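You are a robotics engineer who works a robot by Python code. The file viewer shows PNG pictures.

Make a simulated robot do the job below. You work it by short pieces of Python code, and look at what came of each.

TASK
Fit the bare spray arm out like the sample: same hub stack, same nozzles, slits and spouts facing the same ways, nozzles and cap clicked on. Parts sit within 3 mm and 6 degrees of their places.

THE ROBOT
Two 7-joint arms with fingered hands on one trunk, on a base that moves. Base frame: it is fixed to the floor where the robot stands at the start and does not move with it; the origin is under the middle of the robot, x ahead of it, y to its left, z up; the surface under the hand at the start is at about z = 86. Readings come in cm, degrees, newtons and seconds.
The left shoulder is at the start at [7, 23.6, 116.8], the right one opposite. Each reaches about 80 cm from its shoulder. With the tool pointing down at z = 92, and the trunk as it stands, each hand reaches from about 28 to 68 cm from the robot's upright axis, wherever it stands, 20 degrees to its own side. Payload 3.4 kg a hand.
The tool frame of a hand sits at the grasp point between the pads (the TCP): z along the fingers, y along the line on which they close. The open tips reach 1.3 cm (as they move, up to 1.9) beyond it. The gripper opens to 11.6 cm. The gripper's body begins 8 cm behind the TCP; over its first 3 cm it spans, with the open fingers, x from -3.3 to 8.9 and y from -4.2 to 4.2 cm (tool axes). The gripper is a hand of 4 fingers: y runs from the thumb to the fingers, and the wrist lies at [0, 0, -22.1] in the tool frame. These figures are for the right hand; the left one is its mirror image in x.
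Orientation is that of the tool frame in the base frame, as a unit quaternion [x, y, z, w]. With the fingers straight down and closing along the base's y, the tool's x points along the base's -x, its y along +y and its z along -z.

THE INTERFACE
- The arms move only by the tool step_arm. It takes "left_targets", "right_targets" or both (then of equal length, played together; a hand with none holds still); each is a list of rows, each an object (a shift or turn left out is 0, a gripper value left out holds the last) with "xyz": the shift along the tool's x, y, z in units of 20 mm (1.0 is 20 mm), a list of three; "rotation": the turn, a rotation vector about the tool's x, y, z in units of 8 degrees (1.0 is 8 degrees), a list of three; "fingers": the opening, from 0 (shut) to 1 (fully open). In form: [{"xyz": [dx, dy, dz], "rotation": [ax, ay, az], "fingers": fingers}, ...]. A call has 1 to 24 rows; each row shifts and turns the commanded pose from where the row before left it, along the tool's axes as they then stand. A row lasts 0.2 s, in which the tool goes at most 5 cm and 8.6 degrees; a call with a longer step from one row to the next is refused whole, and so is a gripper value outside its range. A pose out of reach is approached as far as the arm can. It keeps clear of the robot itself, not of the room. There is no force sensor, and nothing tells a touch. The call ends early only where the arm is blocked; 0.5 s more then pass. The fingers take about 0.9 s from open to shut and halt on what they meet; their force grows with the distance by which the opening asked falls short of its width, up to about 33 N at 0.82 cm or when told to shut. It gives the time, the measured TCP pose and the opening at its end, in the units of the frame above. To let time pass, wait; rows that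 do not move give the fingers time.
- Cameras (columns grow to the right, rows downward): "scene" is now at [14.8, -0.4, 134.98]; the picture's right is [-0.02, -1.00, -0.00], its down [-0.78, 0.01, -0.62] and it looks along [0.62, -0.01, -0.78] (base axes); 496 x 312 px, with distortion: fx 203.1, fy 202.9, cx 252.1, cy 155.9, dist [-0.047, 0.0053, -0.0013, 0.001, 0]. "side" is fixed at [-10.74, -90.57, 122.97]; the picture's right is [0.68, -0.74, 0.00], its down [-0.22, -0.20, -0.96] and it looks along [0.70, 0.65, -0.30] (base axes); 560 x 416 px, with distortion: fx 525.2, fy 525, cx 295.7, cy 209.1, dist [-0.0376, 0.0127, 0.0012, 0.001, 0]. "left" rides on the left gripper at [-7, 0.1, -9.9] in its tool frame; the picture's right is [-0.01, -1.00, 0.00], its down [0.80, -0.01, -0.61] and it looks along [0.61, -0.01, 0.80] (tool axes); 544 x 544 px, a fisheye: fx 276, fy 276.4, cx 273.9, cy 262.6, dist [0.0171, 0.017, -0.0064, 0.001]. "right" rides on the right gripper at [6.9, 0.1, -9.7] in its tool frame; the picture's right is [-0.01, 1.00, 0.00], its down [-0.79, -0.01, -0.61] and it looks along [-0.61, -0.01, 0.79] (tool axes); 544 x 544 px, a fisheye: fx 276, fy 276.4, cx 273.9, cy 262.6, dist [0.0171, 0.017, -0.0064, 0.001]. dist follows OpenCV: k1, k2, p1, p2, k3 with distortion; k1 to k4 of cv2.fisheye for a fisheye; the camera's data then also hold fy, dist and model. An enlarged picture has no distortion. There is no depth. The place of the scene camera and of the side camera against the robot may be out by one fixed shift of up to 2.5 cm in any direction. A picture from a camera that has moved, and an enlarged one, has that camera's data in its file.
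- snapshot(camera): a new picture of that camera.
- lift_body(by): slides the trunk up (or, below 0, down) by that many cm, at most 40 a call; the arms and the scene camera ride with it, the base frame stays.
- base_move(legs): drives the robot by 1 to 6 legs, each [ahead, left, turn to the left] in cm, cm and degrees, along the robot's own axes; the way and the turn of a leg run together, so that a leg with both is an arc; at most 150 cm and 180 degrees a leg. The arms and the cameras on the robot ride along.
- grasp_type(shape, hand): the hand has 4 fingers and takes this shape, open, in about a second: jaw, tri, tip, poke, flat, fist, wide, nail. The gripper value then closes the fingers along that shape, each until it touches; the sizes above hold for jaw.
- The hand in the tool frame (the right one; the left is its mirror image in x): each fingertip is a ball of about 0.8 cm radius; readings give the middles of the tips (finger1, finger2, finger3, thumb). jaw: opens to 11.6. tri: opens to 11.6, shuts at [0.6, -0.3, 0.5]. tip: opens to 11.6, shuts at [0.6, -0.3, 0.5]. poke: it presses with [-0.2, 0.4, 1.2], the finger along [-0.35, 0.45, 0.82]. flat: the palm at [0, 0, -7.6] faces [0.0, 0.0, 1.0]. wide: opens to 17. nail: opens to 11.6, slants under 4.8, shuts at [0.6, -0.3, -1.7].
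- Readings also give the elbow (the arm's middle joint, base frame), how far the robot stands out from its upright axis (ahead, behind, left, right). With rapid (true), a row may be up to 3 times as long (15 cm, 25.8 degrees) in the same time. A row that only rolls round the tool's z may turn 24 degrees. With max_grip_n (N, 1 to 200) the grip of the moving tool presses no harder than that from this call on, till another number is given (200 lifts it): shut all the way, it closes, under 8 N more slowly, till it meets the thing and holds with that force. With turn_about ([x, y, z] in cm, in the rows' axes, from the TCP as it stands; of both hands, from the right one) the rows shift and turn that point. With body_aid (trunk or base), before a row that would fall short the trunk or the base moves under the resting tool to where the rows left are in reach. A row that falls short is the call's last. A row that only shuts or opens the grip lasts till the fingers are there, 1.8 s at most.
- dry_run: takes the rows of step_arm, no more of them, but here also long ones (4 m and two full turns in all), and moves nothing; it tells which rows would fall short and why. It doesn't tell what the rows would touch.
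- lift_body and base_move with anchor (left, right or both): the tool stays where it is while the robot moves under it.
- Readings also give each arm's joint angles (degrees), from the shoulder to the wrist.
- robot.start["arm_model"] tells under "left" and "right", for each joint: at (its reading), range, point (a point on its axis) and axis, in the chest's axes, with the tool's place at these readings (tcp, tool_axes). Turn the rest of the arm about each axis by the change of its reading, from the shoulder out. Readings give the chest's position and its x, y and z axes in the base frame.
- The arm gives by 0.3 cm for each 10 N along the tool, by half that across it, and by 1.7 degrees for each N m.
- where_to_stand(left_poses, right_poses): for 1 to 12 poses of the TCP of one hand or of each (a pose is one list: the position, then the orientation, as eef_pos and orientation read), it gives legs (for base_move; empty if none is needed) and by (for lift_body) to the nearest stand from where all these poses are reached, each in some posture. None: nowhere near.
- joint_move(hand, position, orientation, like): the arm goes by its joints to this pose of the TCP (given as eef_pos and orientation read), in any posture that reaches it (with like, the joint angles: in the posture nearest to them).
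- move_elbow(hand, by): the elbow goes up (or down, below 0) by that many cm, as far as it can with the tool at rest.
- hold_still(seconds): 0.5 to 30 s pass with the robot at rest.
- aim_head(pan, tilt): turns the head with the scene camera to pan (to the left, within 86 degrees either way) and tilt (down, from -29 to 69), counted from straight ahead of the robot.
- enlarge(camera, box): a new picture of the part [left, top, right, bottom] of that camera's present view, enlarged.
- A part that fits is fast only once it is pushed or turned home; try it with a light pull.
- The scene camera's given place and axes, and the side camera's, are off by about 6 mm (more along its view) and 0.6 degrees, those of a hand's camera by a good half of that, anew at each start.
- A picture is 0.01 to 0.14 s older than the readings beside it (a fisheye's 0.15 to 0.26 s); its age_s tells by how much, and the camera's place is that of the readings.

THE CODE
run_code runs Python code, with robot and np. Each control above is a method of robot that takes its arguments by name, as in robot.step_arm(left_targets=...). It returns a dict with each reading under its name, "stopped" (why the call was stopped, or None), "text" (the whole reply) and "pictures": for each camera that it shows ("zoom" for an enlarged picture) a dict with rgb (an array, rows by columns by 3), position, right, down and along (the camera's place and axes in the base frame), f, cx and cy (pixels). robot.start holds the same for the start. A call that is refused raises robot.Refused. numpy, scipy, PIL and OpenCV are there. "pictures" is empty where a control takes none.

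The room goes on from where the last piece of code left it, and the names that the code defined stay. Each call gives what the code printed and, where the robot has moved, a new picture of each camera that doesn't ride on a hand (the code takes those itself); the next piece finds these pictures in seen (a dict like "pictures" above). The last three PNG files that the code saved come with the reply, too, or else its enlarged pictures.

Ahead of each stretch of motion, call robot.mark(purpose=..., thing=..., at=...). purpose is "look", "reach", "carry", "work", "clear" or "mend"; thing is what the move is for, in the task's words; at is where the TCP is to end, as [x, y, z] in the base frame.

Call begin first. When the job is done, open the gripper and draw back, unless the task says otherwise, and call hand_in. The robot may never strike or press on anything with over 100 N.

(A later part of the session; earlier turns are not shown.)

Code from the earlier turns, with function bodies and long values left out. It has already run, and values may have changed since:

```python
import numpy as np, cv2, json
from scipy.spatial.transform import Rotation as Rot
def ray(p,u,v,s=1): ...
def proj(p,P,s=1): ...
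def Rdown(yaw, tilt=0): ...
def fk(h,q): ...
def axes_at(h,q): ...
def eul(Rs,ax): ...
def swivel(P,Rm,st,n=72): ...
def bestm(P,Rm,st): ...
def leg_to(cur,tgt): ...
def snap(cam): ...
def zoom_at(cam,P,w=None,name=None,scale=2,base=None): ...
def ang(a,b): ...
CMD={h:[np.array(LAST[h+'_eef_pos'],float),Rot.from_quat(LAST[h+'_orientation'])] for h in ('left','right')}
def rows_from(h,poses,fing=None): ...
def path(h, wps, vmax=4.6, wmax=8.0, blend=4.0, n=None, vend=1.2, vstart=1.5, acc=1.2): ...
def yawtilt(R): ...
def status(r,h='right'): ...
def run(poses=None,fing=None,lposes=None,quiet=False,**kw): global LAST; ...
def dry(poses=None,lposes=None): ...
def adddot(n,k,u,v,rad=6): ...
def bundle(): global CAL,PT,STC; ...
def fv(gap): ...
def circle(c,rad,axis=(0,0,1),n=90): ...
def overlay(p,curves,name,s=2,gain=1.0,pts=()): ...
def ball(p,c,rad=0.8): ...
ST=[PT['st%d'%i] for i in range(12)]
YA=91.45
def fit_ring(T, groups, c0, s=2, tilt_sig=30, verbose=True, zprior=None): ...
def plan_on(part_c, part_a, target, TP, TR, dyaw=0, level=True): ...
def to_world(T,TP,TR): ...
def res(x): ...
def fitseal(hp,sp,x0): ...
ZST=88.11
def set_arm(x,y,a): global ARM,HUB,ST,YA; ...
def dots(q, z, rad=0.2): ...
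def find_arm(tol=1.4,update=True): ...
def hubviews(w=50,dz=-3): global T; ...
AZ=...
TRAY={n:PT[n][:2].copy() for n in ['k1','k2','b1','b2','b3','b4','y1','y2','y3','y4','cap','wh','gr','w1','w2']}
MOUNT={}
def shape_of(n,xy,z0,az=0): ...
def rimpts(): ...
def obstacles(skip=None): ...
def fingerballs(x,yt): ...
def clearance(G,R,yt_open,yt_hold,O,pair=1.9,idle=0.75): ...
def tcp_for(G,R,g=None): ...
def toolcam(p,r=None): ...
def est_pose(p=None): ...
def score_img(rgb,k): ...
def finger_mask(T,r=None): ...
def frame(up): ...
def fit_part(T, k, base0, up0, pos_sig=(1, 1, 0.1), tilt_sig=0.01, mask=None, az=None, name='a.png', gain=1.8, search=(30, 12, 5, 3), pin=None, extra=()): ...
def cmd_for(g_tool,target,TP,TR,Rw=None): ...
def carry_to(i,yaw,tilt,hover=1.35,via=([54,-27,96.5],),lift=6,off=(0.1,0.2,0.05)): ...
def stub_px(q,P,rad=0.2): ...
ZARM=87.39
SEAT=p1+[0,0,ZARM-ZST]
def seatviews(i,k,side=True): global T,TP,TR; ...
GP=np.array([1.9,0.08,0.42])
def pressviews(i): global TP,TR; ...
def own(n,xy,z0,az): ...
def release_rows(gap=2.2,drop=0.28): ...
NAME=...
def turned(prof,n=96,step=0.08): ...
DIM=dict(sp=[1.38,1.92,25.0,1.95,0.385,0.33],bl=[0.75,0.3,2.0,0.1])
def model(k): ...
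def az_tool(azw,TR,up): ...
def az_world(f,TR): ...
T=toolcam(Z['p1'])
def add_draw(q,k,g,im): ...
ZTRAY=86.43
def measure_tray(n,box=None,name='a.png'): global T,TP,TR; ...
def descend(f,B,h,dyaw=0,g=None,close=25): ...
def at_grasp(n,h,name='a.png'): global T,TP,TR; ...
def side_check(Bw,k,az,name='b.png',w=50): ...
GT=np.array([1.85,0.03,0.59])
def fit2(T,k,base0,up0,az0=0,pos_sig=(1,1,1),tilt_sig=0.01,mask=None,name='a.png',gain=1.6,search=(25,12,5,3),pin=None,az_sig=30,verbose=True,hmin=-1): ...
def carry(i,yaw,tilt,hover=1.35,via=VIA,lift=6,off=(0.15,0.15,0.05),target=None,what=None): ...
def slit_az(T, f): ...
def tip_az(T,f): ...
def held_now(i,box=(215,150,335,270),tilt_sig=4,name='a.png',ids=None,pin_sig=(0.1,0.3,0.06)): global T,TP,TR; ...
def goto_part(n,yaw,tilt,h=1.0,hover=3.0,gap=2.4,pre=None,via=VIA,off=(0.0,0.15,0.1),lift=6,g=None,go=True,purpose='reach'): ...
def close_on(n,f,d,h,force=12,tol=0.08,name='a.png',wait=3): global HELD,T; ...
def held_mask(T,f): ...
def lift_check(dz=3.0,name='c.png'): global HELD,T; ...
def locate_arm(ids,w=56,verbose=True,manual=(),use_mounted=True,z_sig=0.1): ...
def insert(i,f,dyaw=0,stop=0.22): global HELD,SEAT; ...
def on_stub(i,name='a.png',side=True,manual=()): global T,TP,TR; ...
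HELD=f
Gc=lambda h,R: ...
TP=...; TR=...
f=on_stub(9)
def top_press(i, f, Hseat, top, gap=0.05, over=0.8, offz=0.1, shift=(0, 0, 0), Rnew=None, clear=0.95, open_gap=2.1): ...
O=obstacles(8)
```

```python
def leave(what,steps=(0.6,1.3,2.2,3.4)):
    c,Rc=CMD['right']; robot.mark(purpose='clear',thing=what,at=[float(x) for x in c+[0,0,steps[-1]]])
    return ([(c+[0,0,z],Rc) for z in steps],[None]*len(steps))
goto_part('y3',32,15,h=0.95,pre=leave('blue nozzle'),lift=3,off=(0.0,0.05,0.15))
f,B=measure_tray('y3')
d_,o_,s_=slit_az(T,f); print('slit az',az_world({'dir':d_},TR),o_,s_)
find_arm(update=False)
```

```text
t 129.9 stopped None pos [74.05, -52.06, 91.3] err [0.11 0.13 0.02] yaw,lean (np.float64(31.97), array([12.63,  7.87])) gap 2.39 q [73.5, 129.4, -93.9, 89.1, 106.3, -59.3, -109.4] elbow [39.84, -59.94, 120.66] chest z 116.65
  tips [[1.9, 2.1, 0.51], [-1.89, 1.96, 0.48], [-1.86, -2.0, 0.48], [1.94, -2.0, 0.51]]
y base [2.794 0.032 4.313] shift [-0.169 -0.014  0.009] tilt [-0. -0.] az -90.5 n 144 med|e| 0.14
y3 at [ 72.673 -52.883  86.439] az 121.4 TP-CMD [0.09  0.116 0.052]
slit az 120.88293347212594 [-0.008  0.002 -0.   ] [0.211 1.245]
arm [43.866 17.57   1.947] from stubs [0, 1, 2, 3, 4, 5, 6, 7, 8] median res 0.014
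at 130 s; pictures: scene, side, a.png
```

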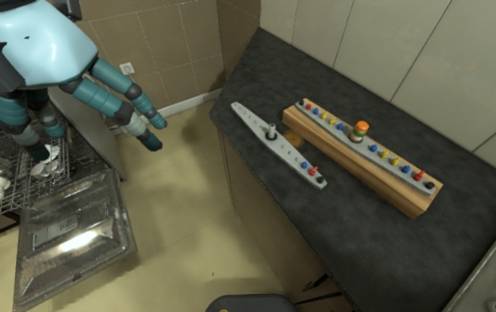

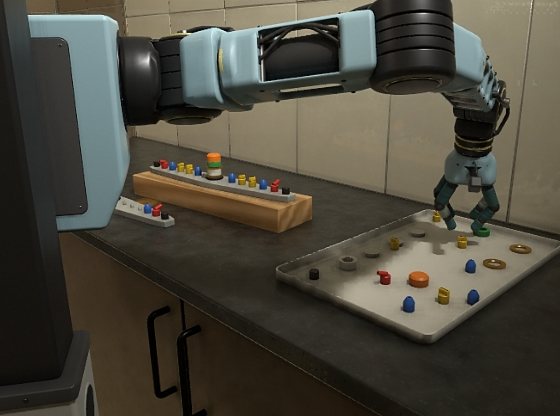

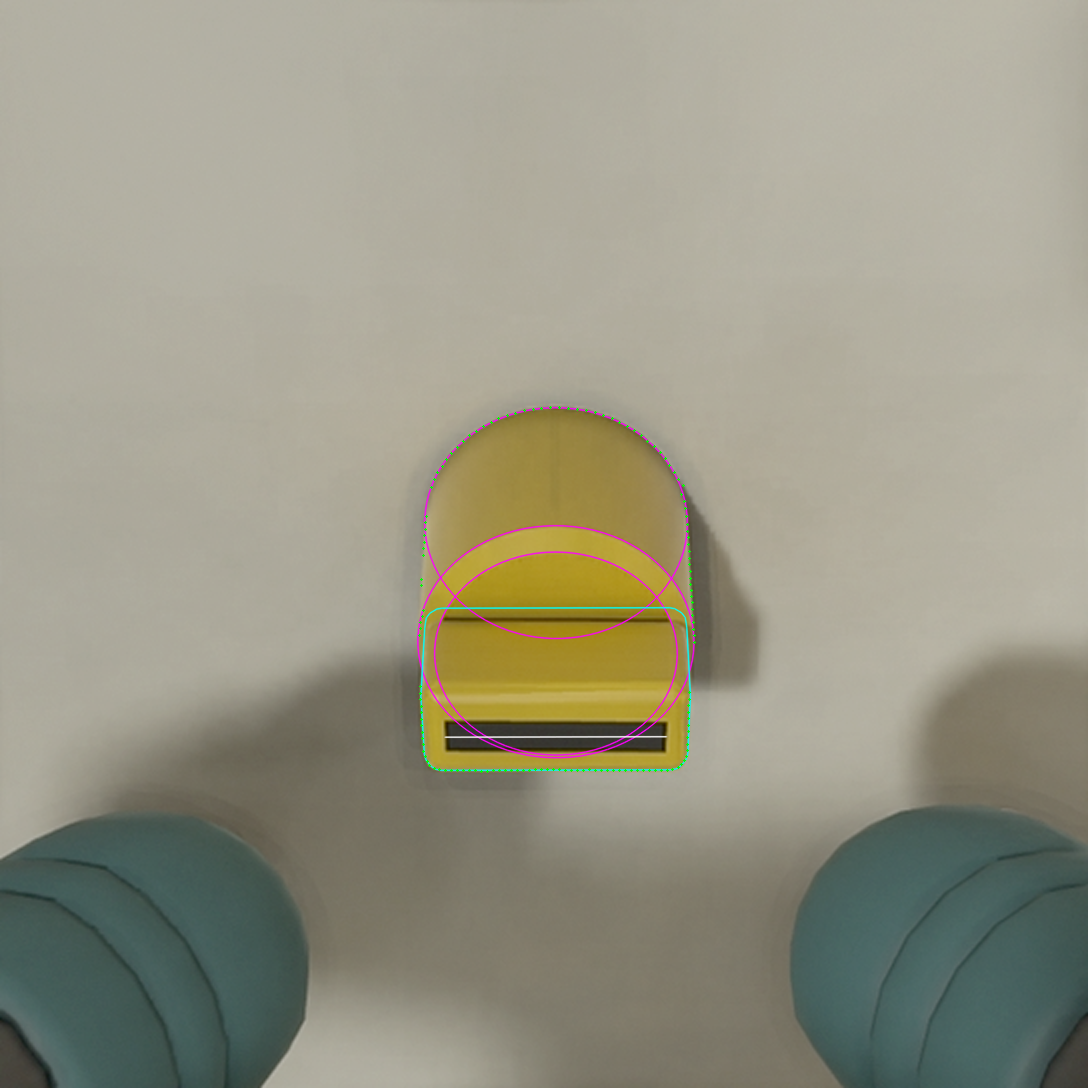

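```python
set_arm(43.866,17.58,1.92)
def pick(n,f,B,h=0.95,aim=0.88,dyaw=0,tol=0.1):
    descend(f,B,aim,dyaw=dyaw)
    f,d=at_grasp(n,h,name='b.png')
    if f['err']>0.7 or np.abs(d[:2]).max()>0.35 or abs(d[2]-h)>0.45: print('check first'); return False
    close_on(n,f,d,h,tol=tol)
    return HELD['h']<1.1 and lift_check()
print(pick('y3',f,B))
```

```text
t 131.2 stopped None pos [74.11, -52.06, 88.47] err [0.13 0.1  0.15] yaw,lean (np.float64(31.97), array([12.63,  7.87])) gap 2.39 q [74.8, 127.6, -99.1, 88.0, 106.1, -55.1, -110.0] elbow [40.63, -59.51, 120.17] chest z 116.65
  tips [[1.9, 2.1, 0.51], [-1.89, 1.96, 0.48], [-1.86, -2.0, 0.48], [1.94, -2.0, 0.51]]
y base [ 2.138 -0.058  1.696] shift [-0.009  0.087 -0.193] tilt [-0. -0.] az -91.2 n 162 med|e| 0.19
pinch rel. base [ 0.009 -0.087  1.143] az 120.7
t 133.2 stopped None pos [74.1, -52.22, 88.19] err [0.06 0.01 0.06] yaw,lean (np.float64(31.98), array([12.56,  7.74])) gap 0.81 q [74.9, 127.3, -99.3, 87.6, 106.1, -55.0, -110.2] elbow [40.69, -59.66, 119.91] chest z 116.65
  tips [[1.94, 1.3, 0.38], [-1.88, 0.62, 0.42], [-1.9, -0.51, 0.46], [1.89, -1.28, 0.38]]
y base [1.795 0.081 1.815] shift [-0.372 -0.052 -0.218] tilt [-0.482  8.645] az -92.0 n 79 med|e| 0.2
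held: pinch rel. base [0.192 0.042 1.211]
False
at 133 s; pictures: scene, side, b.png, a.png
```

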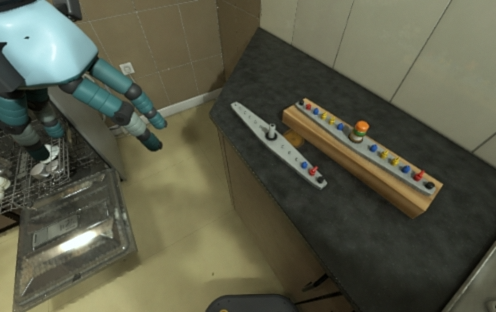

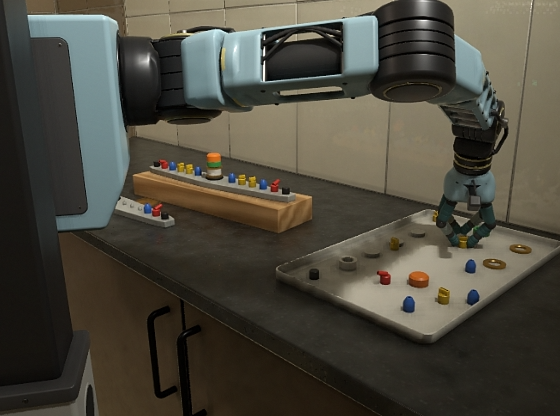

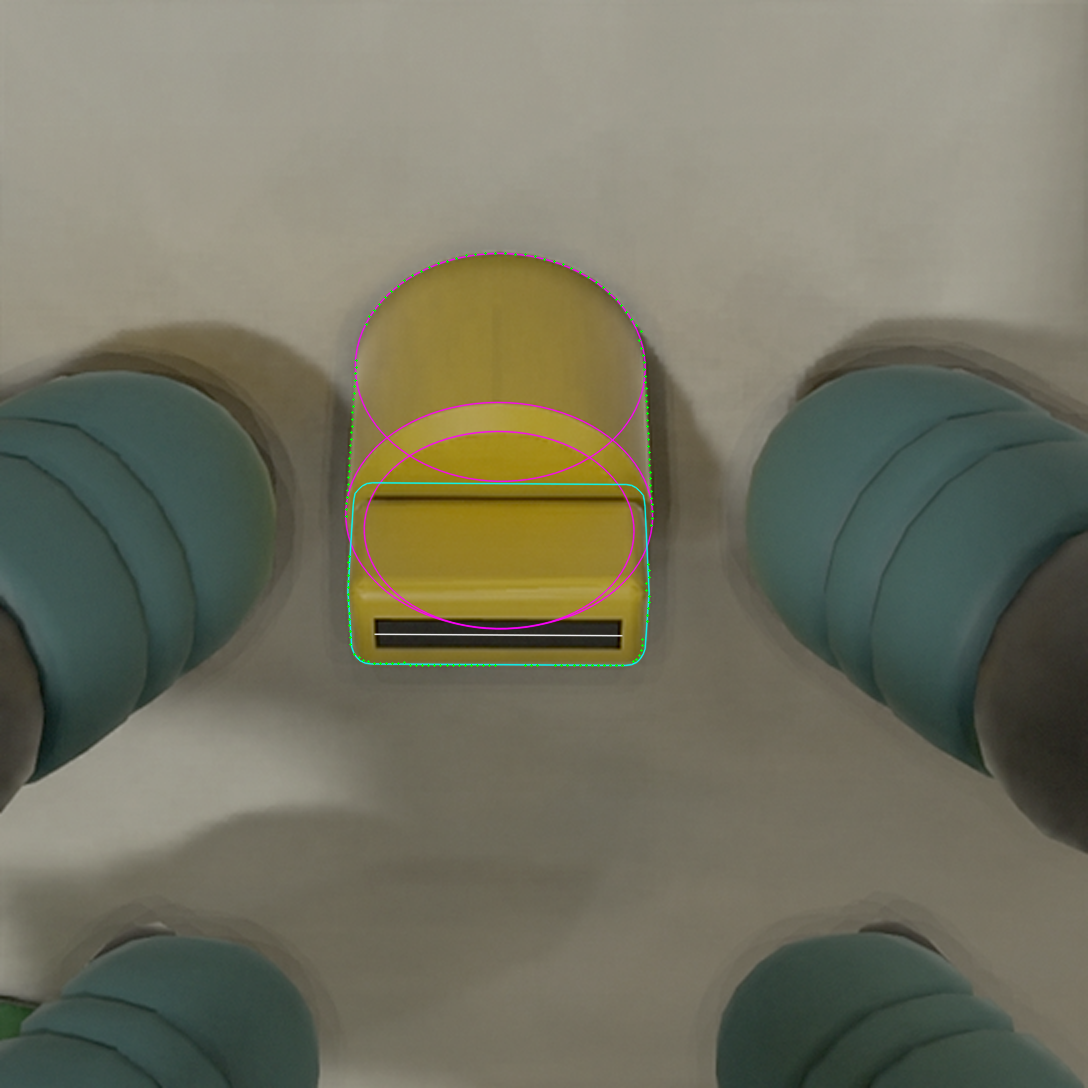

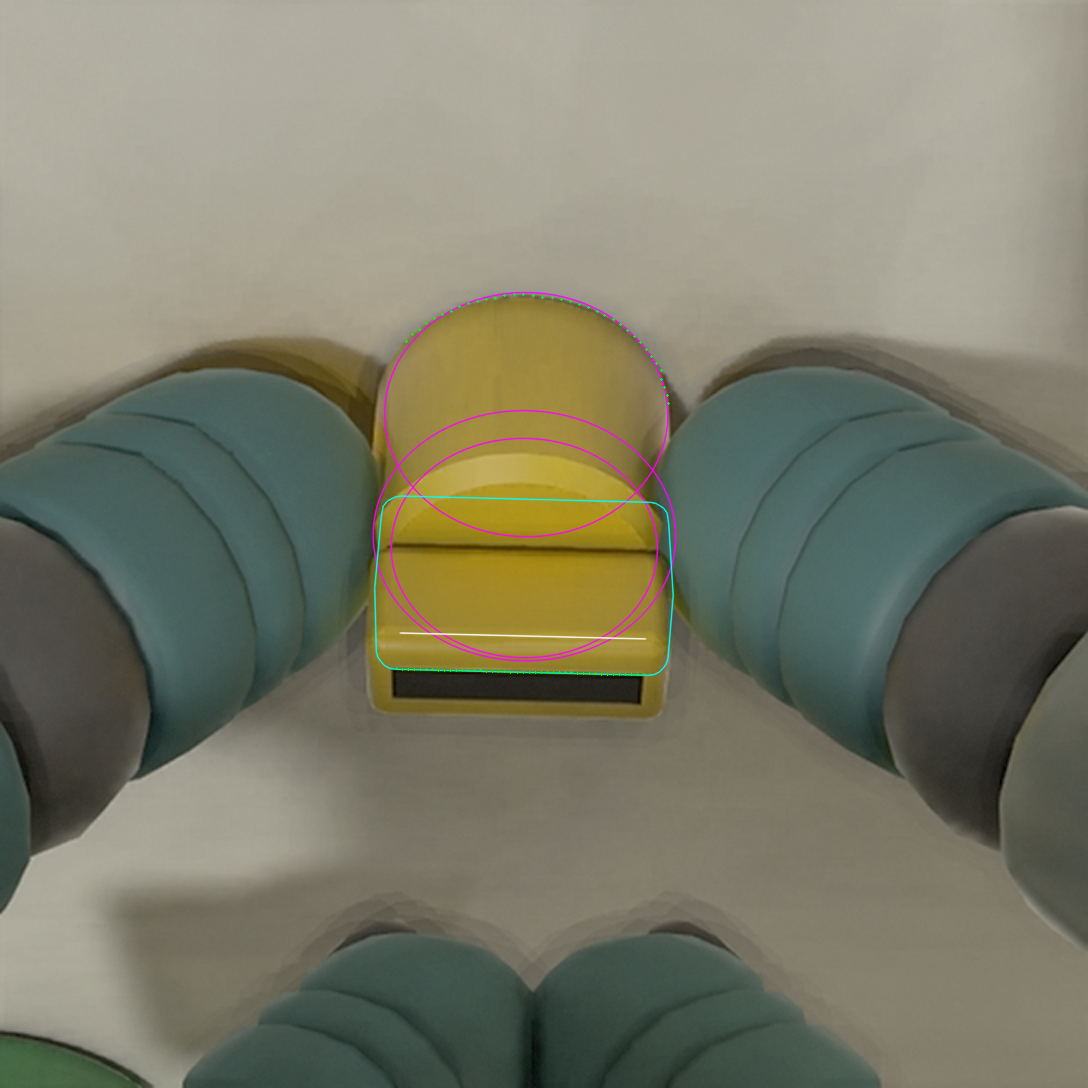

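```python
if 'fit2_raw' not in globals(): fit2_raw=fit2
def dark_slit(T,c,up):
    u,v=proj(T,c)[0]; s=T['f']/np.linalg.norm(c-T['position']); rgb=T['rgb'].astype(float)
    yy,xx=np.mgrid[:rgb.shape[0],:rgb.shape[1]]; near=np.hypot(xx-u,yy-v)<1.3*s
    yel=(rgb[...,0]-rgb[...,2])>0.45*rgb[...,0]+4; lv=np.median(rgb[...,0][yel&near])
    m=((rgb[...,0]<0.45*lv)&((rgb[...,0]-rgb[...,2])<0.3*lv)&near).astype(np.uint8); m=cv2.morphologyEx(m,cv2.MORPH_OPEN,np.ones((3,3),np.uint8))
    n,lab,st,cen=cv2.connectedComponentsWithStats(m); best=None
    for j in range(1,n):
        mj=(lab==j).astype(np.uint8); ring=(cv2.dilate(mj,np.ones((9,9),np.uint8))>0)&(cv2.dilate(mj,np.ones((5,5),np.uint8))==0)
        a=st[j,4]/s**2; sc=yel[ring].mean()
        if 0.06<a<0.4 and sc>0.6 and (best is None or sc>best[0]): best=(sc,cen[j])
    return None if best is None else best[1]
def fit2(T,k,base0,up0,az0=0,**kw):
    if k!='y': return fit2_raw(T,k,base0,up0,az0,**kw)
    up0=np.array(up0,float); b=np.array(base0,float); c=b+2.02*up0; uv=dark_slit(T,c,up0)
    if uv is None: print('no slit seen'); return fit2_raw(T,k,base0,up0,az0,**kw)
    o,d=ray(T,*uv); P=o+d*((c-o)@T['along'])/(d@T['along']); b=b+(P-c)
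    # paint the slit over, so that only the outline counts
    T2=dict(T); rgb=T['rgb'].copy(); R_=frame(up0)@Rot.from_euler('z',az0,degrees=True).as_matrix()
    m=np.zeros(rgb.shape[:2],np.uint8); cv2.fillPoly(m,[np.round(proj(T,P+np.array([[-.69,-.2,0],[.69,-.2,0],[.69,.2,0],[-.69,.2,0]])@R_.T)).astype(np.int32)],1)
    r0=rgb[...,0].astype(float); lv=np.percentile(r0[m>0],80); dk=cv2.dilate(((r0<0.7*lv)&(m>0)).astype(np.uint8),np.ones((3,3),np.uint8))
    rgb[dk>0]=np.median(rgb[(m>0)&(dk==0)],axis=0); T2['rgb']=rgb
    kw['search']=(12,6,3,3); kw['pos_sig']=(1,1,max(0.3,kw.get('pos_sig',(1,1,1))[2])) if kw.get('tilt_sig',0)>0.1 else kw.get('pos_sig',(1,1,1))
    return fit2_raw(T2,k,b,up0,az0,**kw)
up=TR.inv().apply([0,0,1]); b0=GT-0.88*up; az0=-91.2
f0=dict(k='y',b=b0,up=up,dir=frame(up)@[np.cos(np.radians(az0)),np.sin(np.radians(az0)),0])
g=fit2(T,'y',b0,up,az0,pos_sig=(1,1,0.1),tilt_sig=2,mask=held_mask(T,f0),name='a.png',search=(14,6,3))
g['h']=float((GT-g['b'])@g['up']); g['n']='y3'; print(frame(g['up']).T@(GT-g['b']),slit_az(T,g)[1:]); HELD=g
```

```text
y base [2.039 0.074 1.376] shift [ 0.023 -0.04   0.014] tilt [-1.163 -0.121] az -91.4 n 117 med|e| 0.37
[0.024 0.028 0.808] (array([ 0.005, -0.003, -0.   ]), array([0.22 , 1.243]))
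at 133 s; pictures: a.png
```

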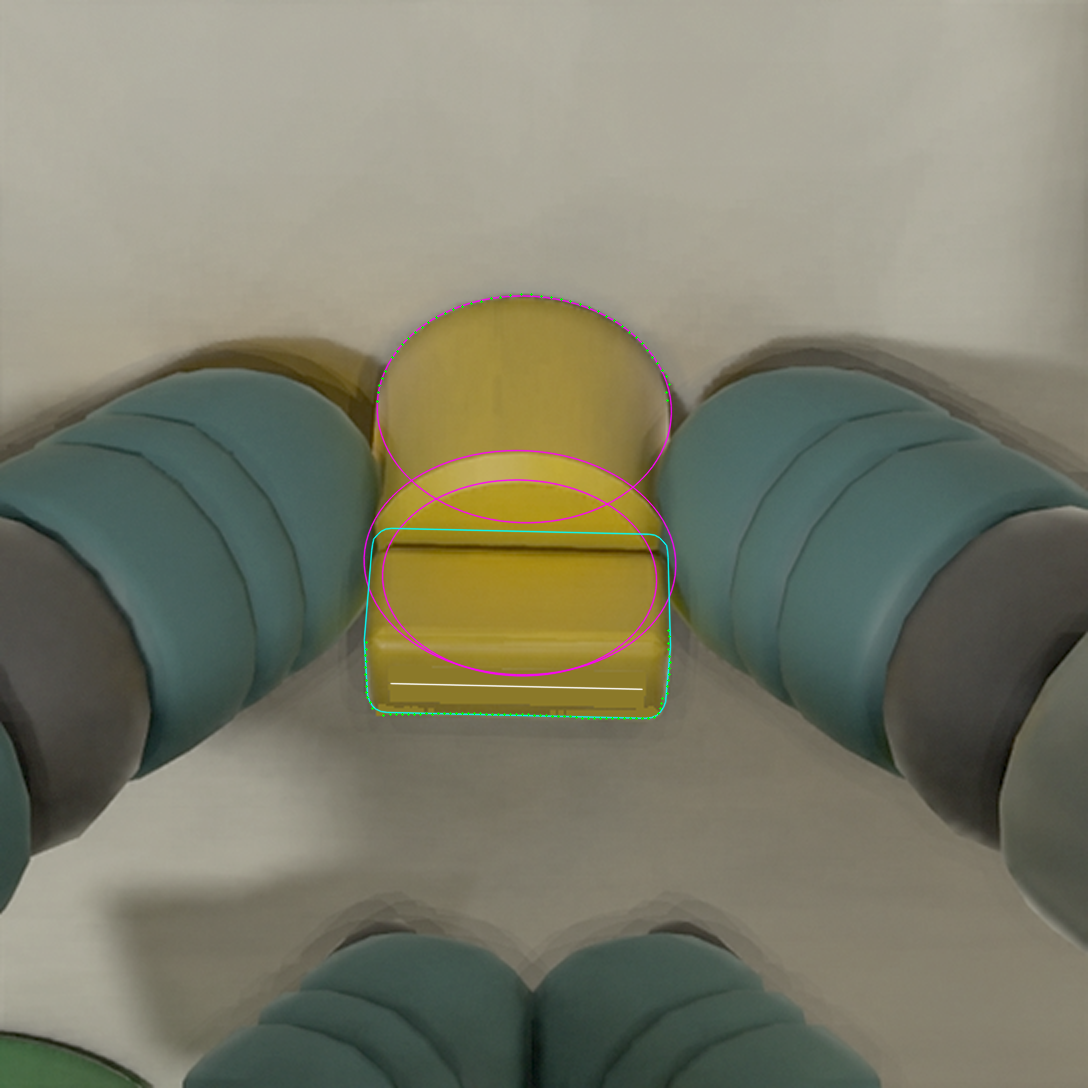

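```python
def dark_slit(T,c,up):
    u,v=proj(T,c)[0]; s=T['f']/np.linalg.norm(c-T['position']); rgb=T['rgb'].astype(float)
    yy,xx=np.mgrid[:rgb.shape[0],:rgb.shape[1]]; near=np.hypot(xx-u,yy-v)<1.3*s
    yel=(rgb[...,0]-rgb[...,2])>0.45*rgb[...,0]+4; lv=np.median(rgb[...,0][yel&near])
    m=((rgb[...,0]<0.45*lv)&((rgb[...,0]-rgb[...,2])<0.3*lv)&near).astype(np.uint8); m=cv2.morphologyEx(m,cv2.MORPH_OPEN,np.ones((3,3),np.uint8))
    n,lab,st,cen=cv2.connectedComponentsWithStats(m); best=None
    for j in range(1,n):
        mj=(lab==j).astype(np.uint8); ring=(cv2.dilate(mj,np.ones((7,7),np.uint8))>0)&(cv2.dilate(mj,np.ones((3,3),np.uint8))==0)
        a=st[j,4]/s**2; sc=yel[ring].mean()
        if 0.06<a<0.4 and sc>0.6 and (best is None or sc>best[0]): best=(sc,cen[j],mj,ring)
    return best
def fit2(T,k,base0,up0,az0=0,**kw):
    if k!='y': return fit2_raw(T,k,base0,up0,az0,**kw)
    up0=np.array(up0,float); b=np.array(base0,float); c=b+2.02*up0; s=dark_slit(T,c,up0)
    if s is None: print('no slit seen'); return fit2_raw(T,k,base0,up0,az0,**kw)
    o,d=ray(T,*s[1]); P=o+d*((c-o)@T['along'])/(d@T['along']); b=b+(P-c)
    T2=dict(T); rgb=T['rgb'].copy(); rgb[cv2.dilate(s[2],np.ones((5,5),np.uint8))>0]=np.percentile(rgb[s[3]],65,axis=0); T2['rgb']=rgb
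    kw['search']=(12,6,3,3)
    if kw.get('tilt_sig',0)>0.1: kw['pos_sig']=(1,1,max(0.3,kw.get('pos_sig',(1,1,1))[2]))
    return fit2_raw(T2,k,b,up0,az0,**kw)
def place_yaw(want,near=92,tilt=15,mod=180):
    a=az_world(HELD,Rdown(near,tilt)); return near+((want-a+mod/2)%mod-mod/2)
if lift_check():
    py=place_yaw(YA-90); print('place yaw',py)
    carry(8,py,15,hover=1.35,lift=3.5,off=(0.08,0.1,0.08))
    f=held_now(8)
```

```text
y base [1.915 0.037 1.418] shift [-0.081  0.055 -0.071] tilt [1.352 0.032] az -91.3 n 122 med|e| 0.09
tip distance 2.7 moved 0.14
place yaw 92.90790822166468
t 140.0 stopped None pos [43.94, 7.57, 91.36] err [-0.19  0.    0.11] yaw,lean (np.float64(92.78), array([-0.68, 14.77])) gap 0.78 q [67.2, 43.1, -69.6, 104.2, 69.5, -84.1, -69.0] elbow [53.8, -27.12, 109.32] chest z 116.84
  tips [[1.91, 1.33, 0.3], [-1.91, 0.71, 0.36], [-1.9, -0.51, 0.46], [1.89, -1.28, 0.38]]
marks [(3, 1632.72, 0.98), (4, 2.36, 0.93), (5, 1.87, 0.96), (6, 0.92, 0.26), (7, 1.62, 0.29), (8, 0.94, 0.24), (9, 'b', 0.44), (10, 'r', 0.57)] used [(6, 0.001), (8, 0.001), (9, 0.005), (10, 0.003)] dpose [ 0.185  0.012 -0.07   0.005  0.041  0.153]
y base [ 1.687 -0.029  1.411] shift [-0.128 -0.057 -0.051] tilt [-0.783  1.63 ] az -90.4 n 109 med|e| 0.08
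outline az -177.9 slit offset [-0.139  0.016 -0.   ] size [0.307 1.373]
base - stub top [-0.014  0.129  1.363] axis lean deg [ 0.586 -1.329] az -178.4 want 1.9 pinch h 0.76 TP-CMD [0.017 0.011 0.024]
at 140 s; pictures: scene, side, c.png, a.png
```

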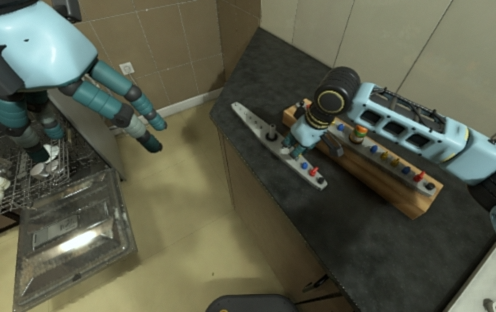

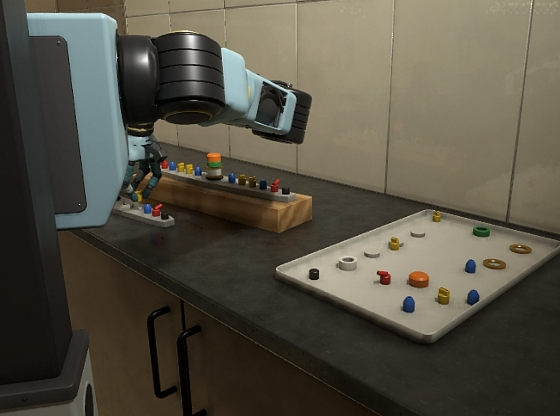

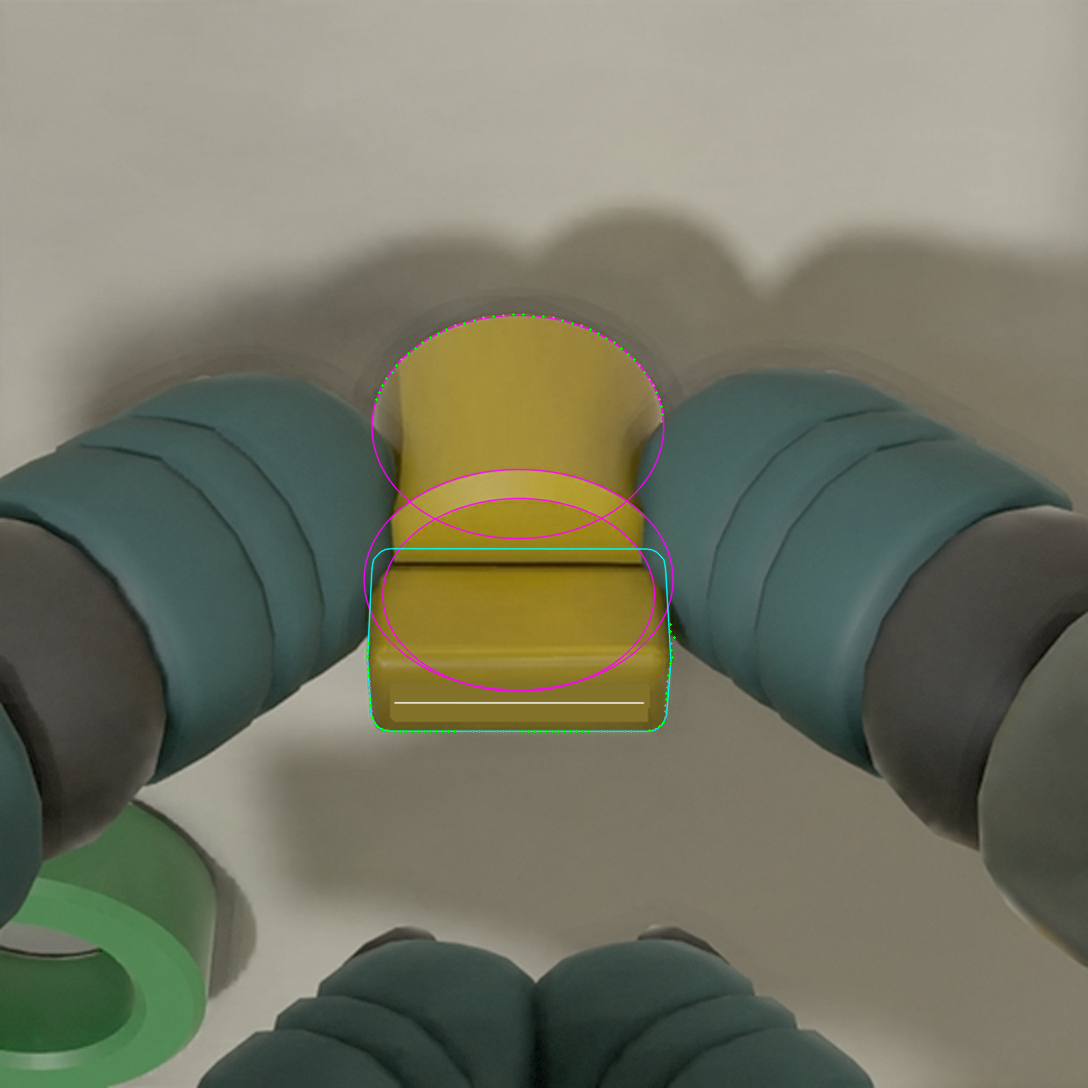

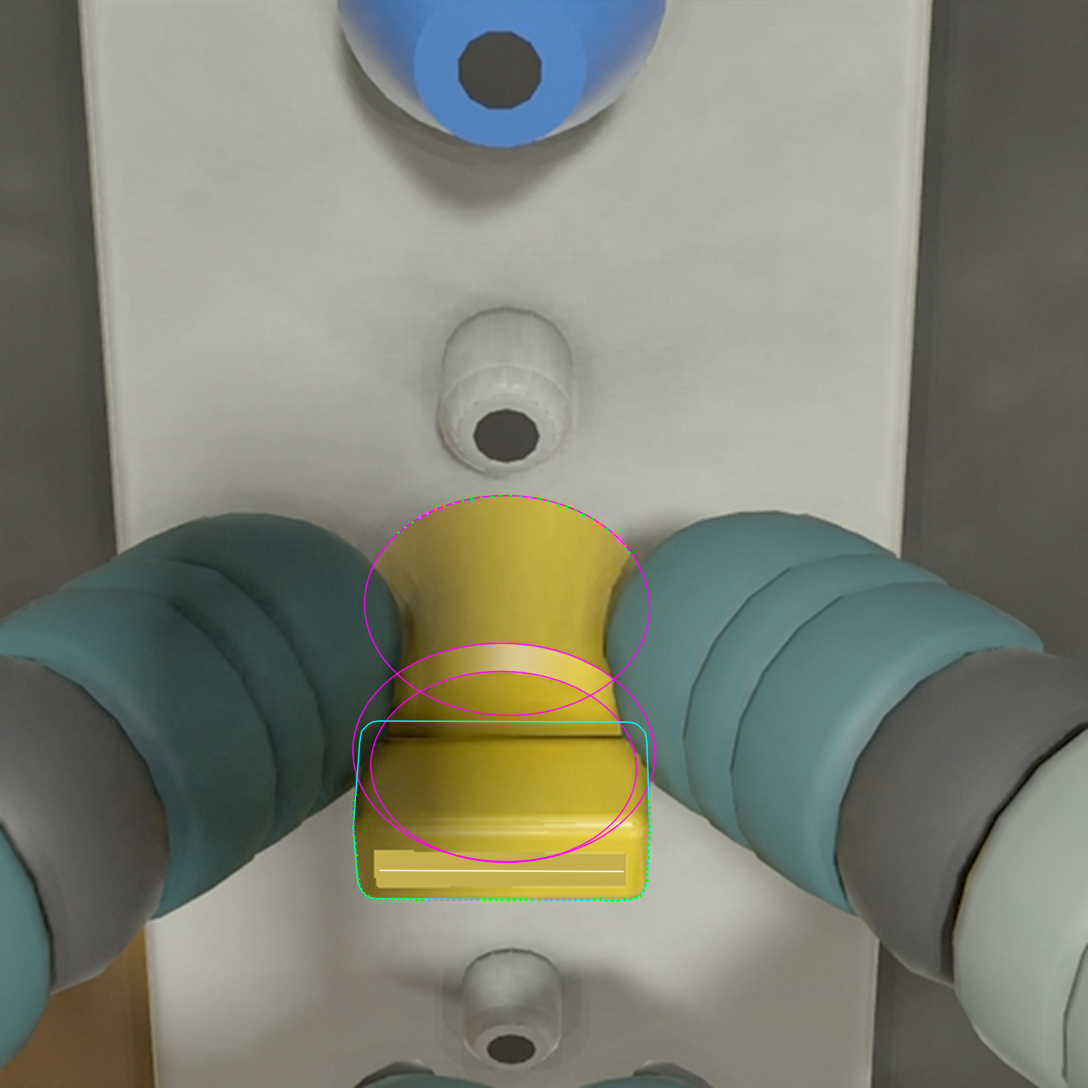

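```python
def insert(i,f,dyaw=0,stop=0.22,bias=(0,0,0),**kw):
    global HELD,SEAT
    HELD=f; robot.mark(purpose='work',thing=NAME[f['k']]+', set on its stub',at=[float(x) for x in CMD['right'][0]-[0,0,2]])
    Rw=Rot.from_euler('z',dyaw,degrees=True); g=f['b']+0.25*f['up']; p1,R1_=cmd_for(g,ST[i]+[0,0,0.25]+np.array(bias),TP,TR,Rw); SEAT=p1+[0,0,ZARM-ZST]
    h0=CMD['right'][0][2]-p1[2]; d=ZST-ZARM-stop
    run([(p1+[0,0,z],R1_) for z in(max(0.62*h0,0.7),0.45,0.15,-0.1,-0.32,-d)],**kw)
insert(8,f,stop=0.22,bias=(0,-0.03,0),max_grip_n=9)
f=on_stub(8)
```

```text
t 141.9 stopped None pos [44.11, 7.33, 89.57] err [-0.03 -0.09  0.19] yaw,lean (np.float64(92.78), array([-0.68, 14.77])) gap 0.75 q [65.5, 43.2, -70.6, 103.8, 67.9, -82.2, -69.2] elbow [53.55, -27.34, 108.66] chest z 116.85
  tips [[1.9, 1.17, 0.45], [-1.91, 0.71, 0.36], [-1.9, -0.51, 0.46], [1.89, -1.28, 0.38]]
y base [ 1.625 -0.026  1.38 ] shift [-0.046  0.029  0.038] tilt [1.392 2.169] az -91.1 n 109 med|e| 0.11
base - seat [0.006 0.034 0.441] lean [-0.718 -3.583] az -178.8  want 1.9 pinch h 0.73 TP-CMD [0.03  0.017 0.2  ]
at 142 s; pictures: scene, side, a.png, b.png
```

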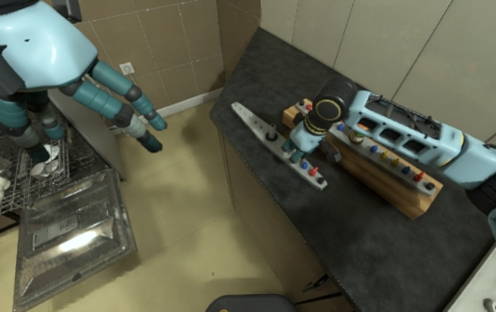

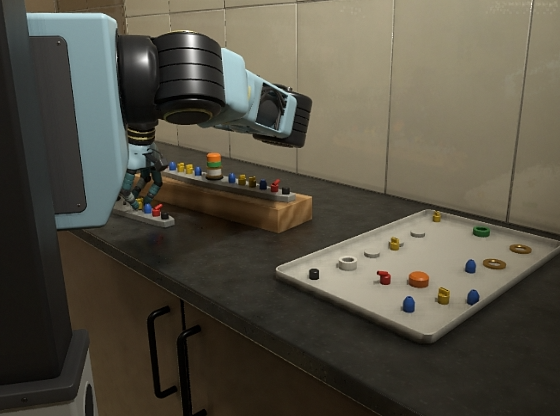

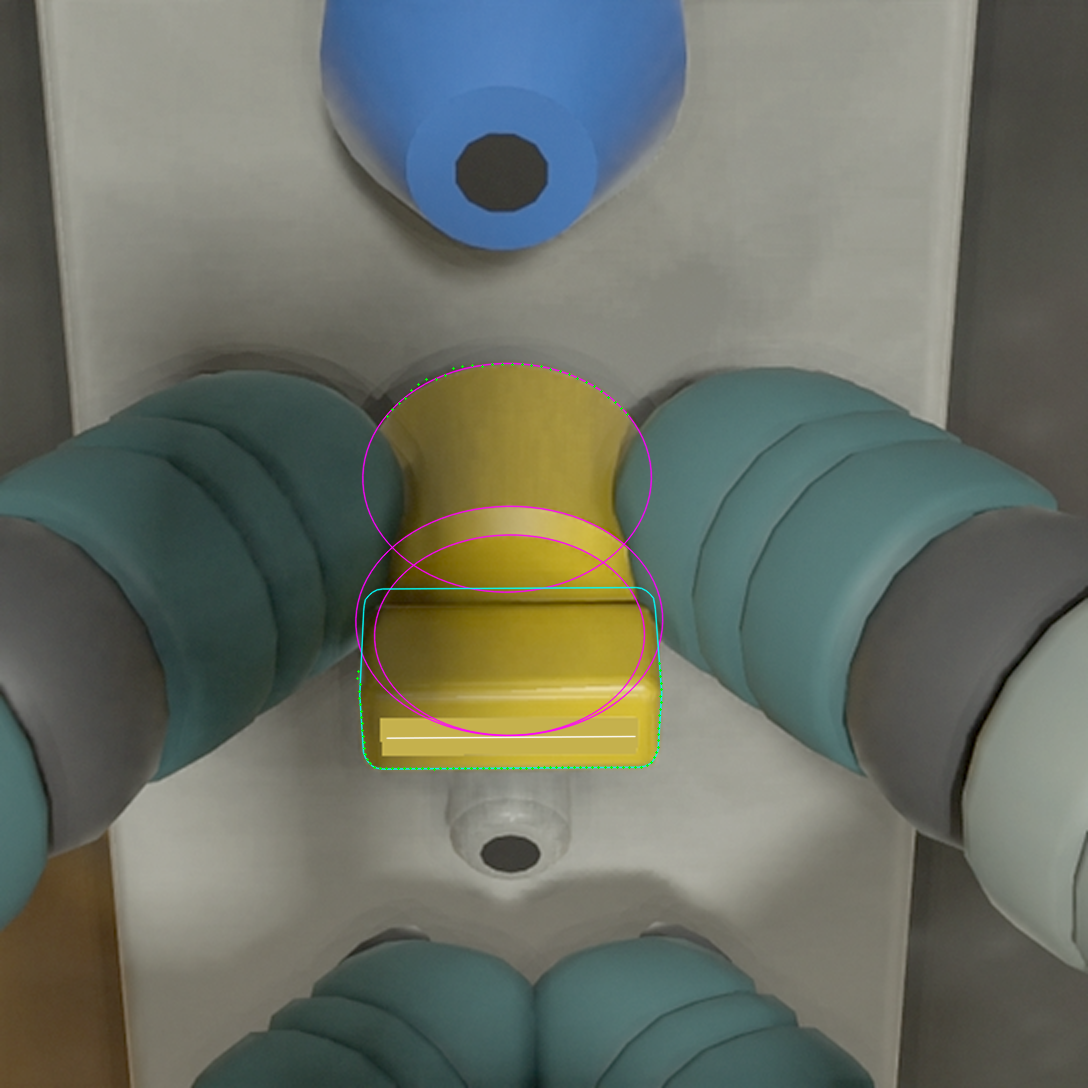

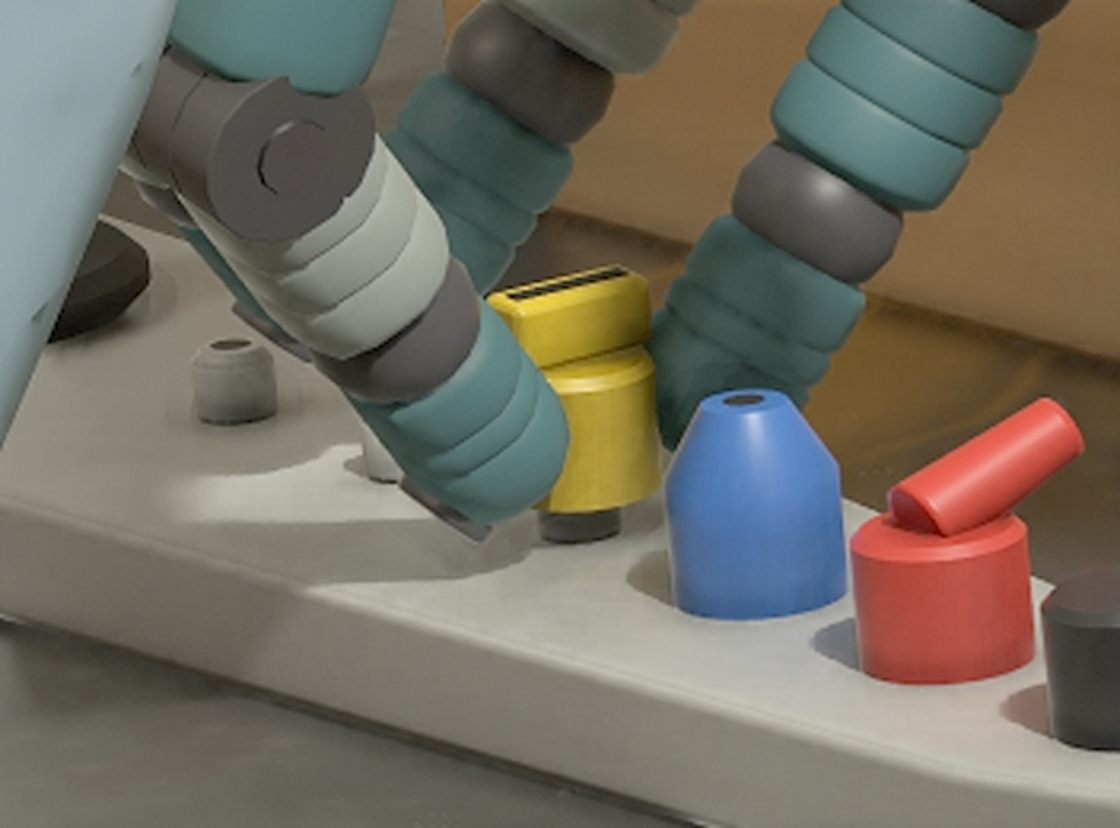

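```python
def top_press(i,f,Hseat,top,gap=0.05,over=0.8,offz=0.06,shift=(0,0,0),dyaw=0,clear=0.95,open_gap=2.1,axis=None):
    # let go of the half-set part, bring the near fingertips over its top and press it home
    c,Rc=CMD['right']; Bw=TP+TR.apply(f['b']); G=TP+TR.apply(GP); load=(TP-c)[2]-offz
    ax=ST[i] if axis is None else axis; dxy=np.r_[ax[:2]-G[:2],0]+np.array(shift,float)
    z=lambda H: c+[0,0,ZARM+H-G[2]+load]
    H0=G[2]-ZARM; Ht=Bw[2]-ZARM+top+clear; Hf=Hseat-over
    P=[z(H0-0.4*load),z(H0+0.05),z(H0+0.35*(Ht-H0))+0.3*dxy,z(H0+0.72*(Ht-H0))+0.7*dxy,z(Ht-0.05)+dxy,z(Ht)+dxy]
    F=[fv(open_gap),fv(open_gap),fv(open_gap),fv(open_gap-0.1),fv(max(gap,1.0)),fv(gap)]
    Y=[0,0,0,0.3,0.7,1.0]
    k=max(0,int(np.ceil(abs(dyaw)/18))-1)
    if abs(dyaw)>12: P+=[P[-1]]*k; F+=[None]*k; Y=[0,0,0]+list(np.linspace(0,1,4+k)[1:])
    n=int(np.ceil((Ht-Hf)/0.36)); P+=[z(Ht-0.03)+dxy]+[z(h)+dxy for h in np.linspace(Ht,Hf,n+1)[1:]]; F+=[None]*(n+1); Y+=[1.0]*(n+1)
    robot.mark(purpose='work',thing=NAME[f['k']]+', pressed home',at=[float(x) for x in z(Hseat)+dxy])
    rows=[]
    for p,y in zip(P,Y):
        R=Rot.from_euler('z',y*dyaw,degrees=True)*Rc; rows.append((p+Rc.apply(GP)-R.apply(GP),R))
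    run(rows,F,max_grip_n=200)
top_press(8,f,2.57,2.0,gap=0.2,over=0.75)
pressviews(8)
```

```text
t 145.9 stopped None pos [44.18, 7.86, 91.41] err [-0.04 -0.04  1.37] yaw,lean (np.float64(92.78), array([-0.68, 14.77])) gap 0.0 q [67.0, 42.0, -69.4, 102.4, 69.3, -84.0, -69.8] elbow [53.32, -26.36, 109.27] chest z 116.91
  tips [[1.93, 0.96, 0.68], [-1.95, 0.47, 0.43], [-1.9, -0.43, 0.47], [1.83, -0.28, 0.25]]
[-0.073  0.078  2.954] TP-CMD [-0.042  0.094  1.196]
at 146 s; pictures: scene, side, a.png, b.png
```

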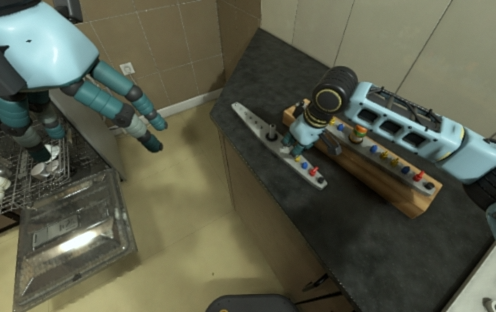

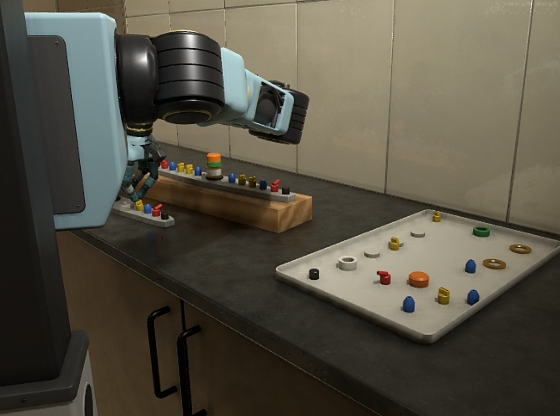

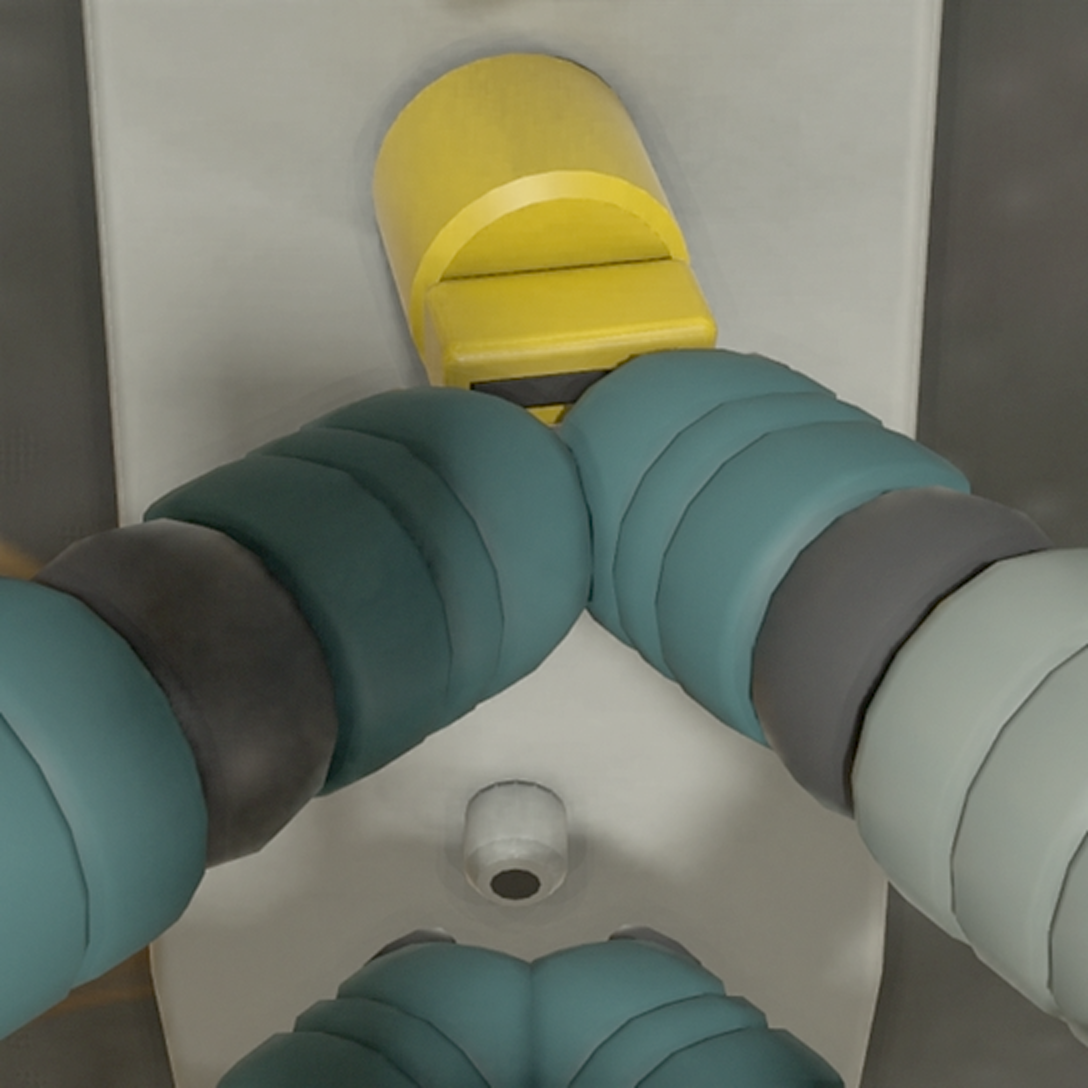

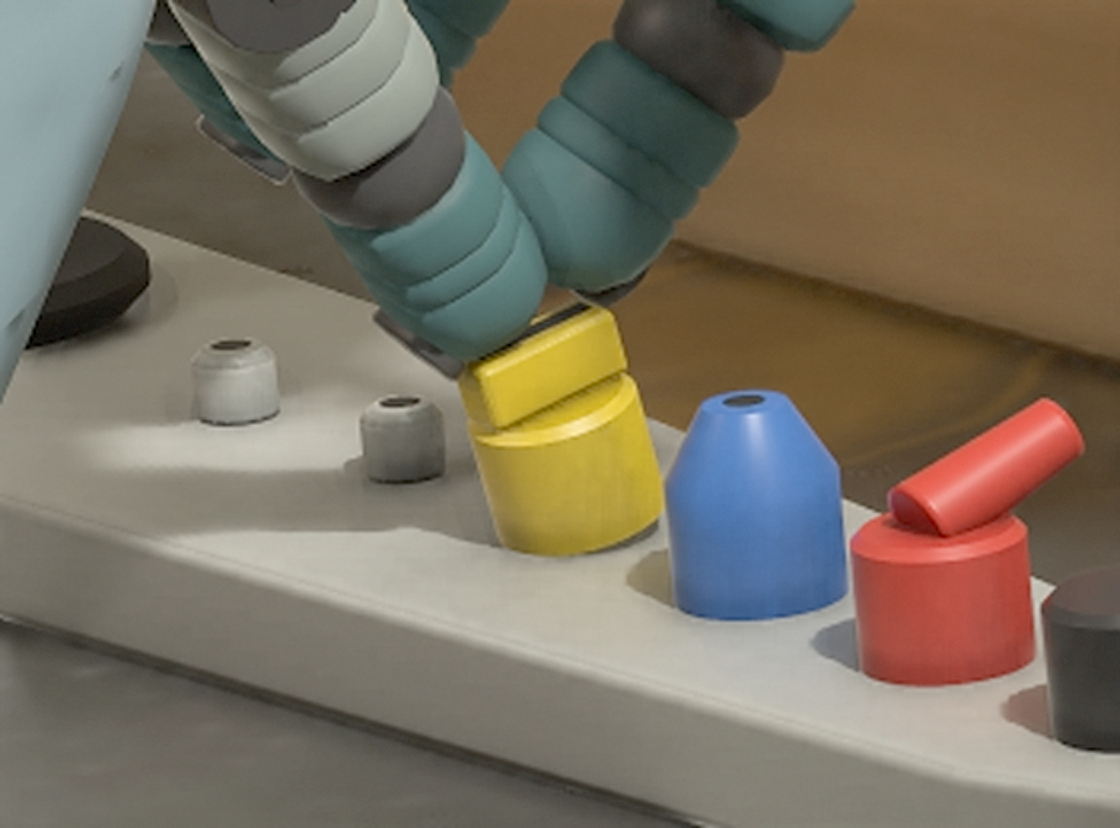

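```python
c,Rc=CMD['right']
robot.mark(purpose='mend',thing='yellow slit nozzle, tipped on its stub',at=[float(x) for x in c+[0,0,1.7]])
run([(c+[0,0,z],Rc) for z in (0.45,0.9,1.3,1.6,1.75)],[None,None,None,fv(0.55),None])
pressviews(8)
```

```text
t 147.4 stopped None pos [44.24, 7.94, 91.8] err [0.02 0.04 0.01] yaw,lean (np.float64(92.78), array([-0.68, 14.77])) gap 0.43 q [67.5, 42.4, -68.8, 103.4, 69.7, -85.0, -69.3] elbow [53.87, -26.64, 109.33] chest z 116.85
  tips [[1.9, 1.1, 0.52], [-1.96, 1.04, 0.51], [-1.93, -0.97, 0.46], [1.83, -1.1, 0.48]]
[-0.203  0.05   3.5  ] TP-CMD [-0.162  0.068 -0.012]
at 147 s; pictures: scene, side, a.png, b.png
```

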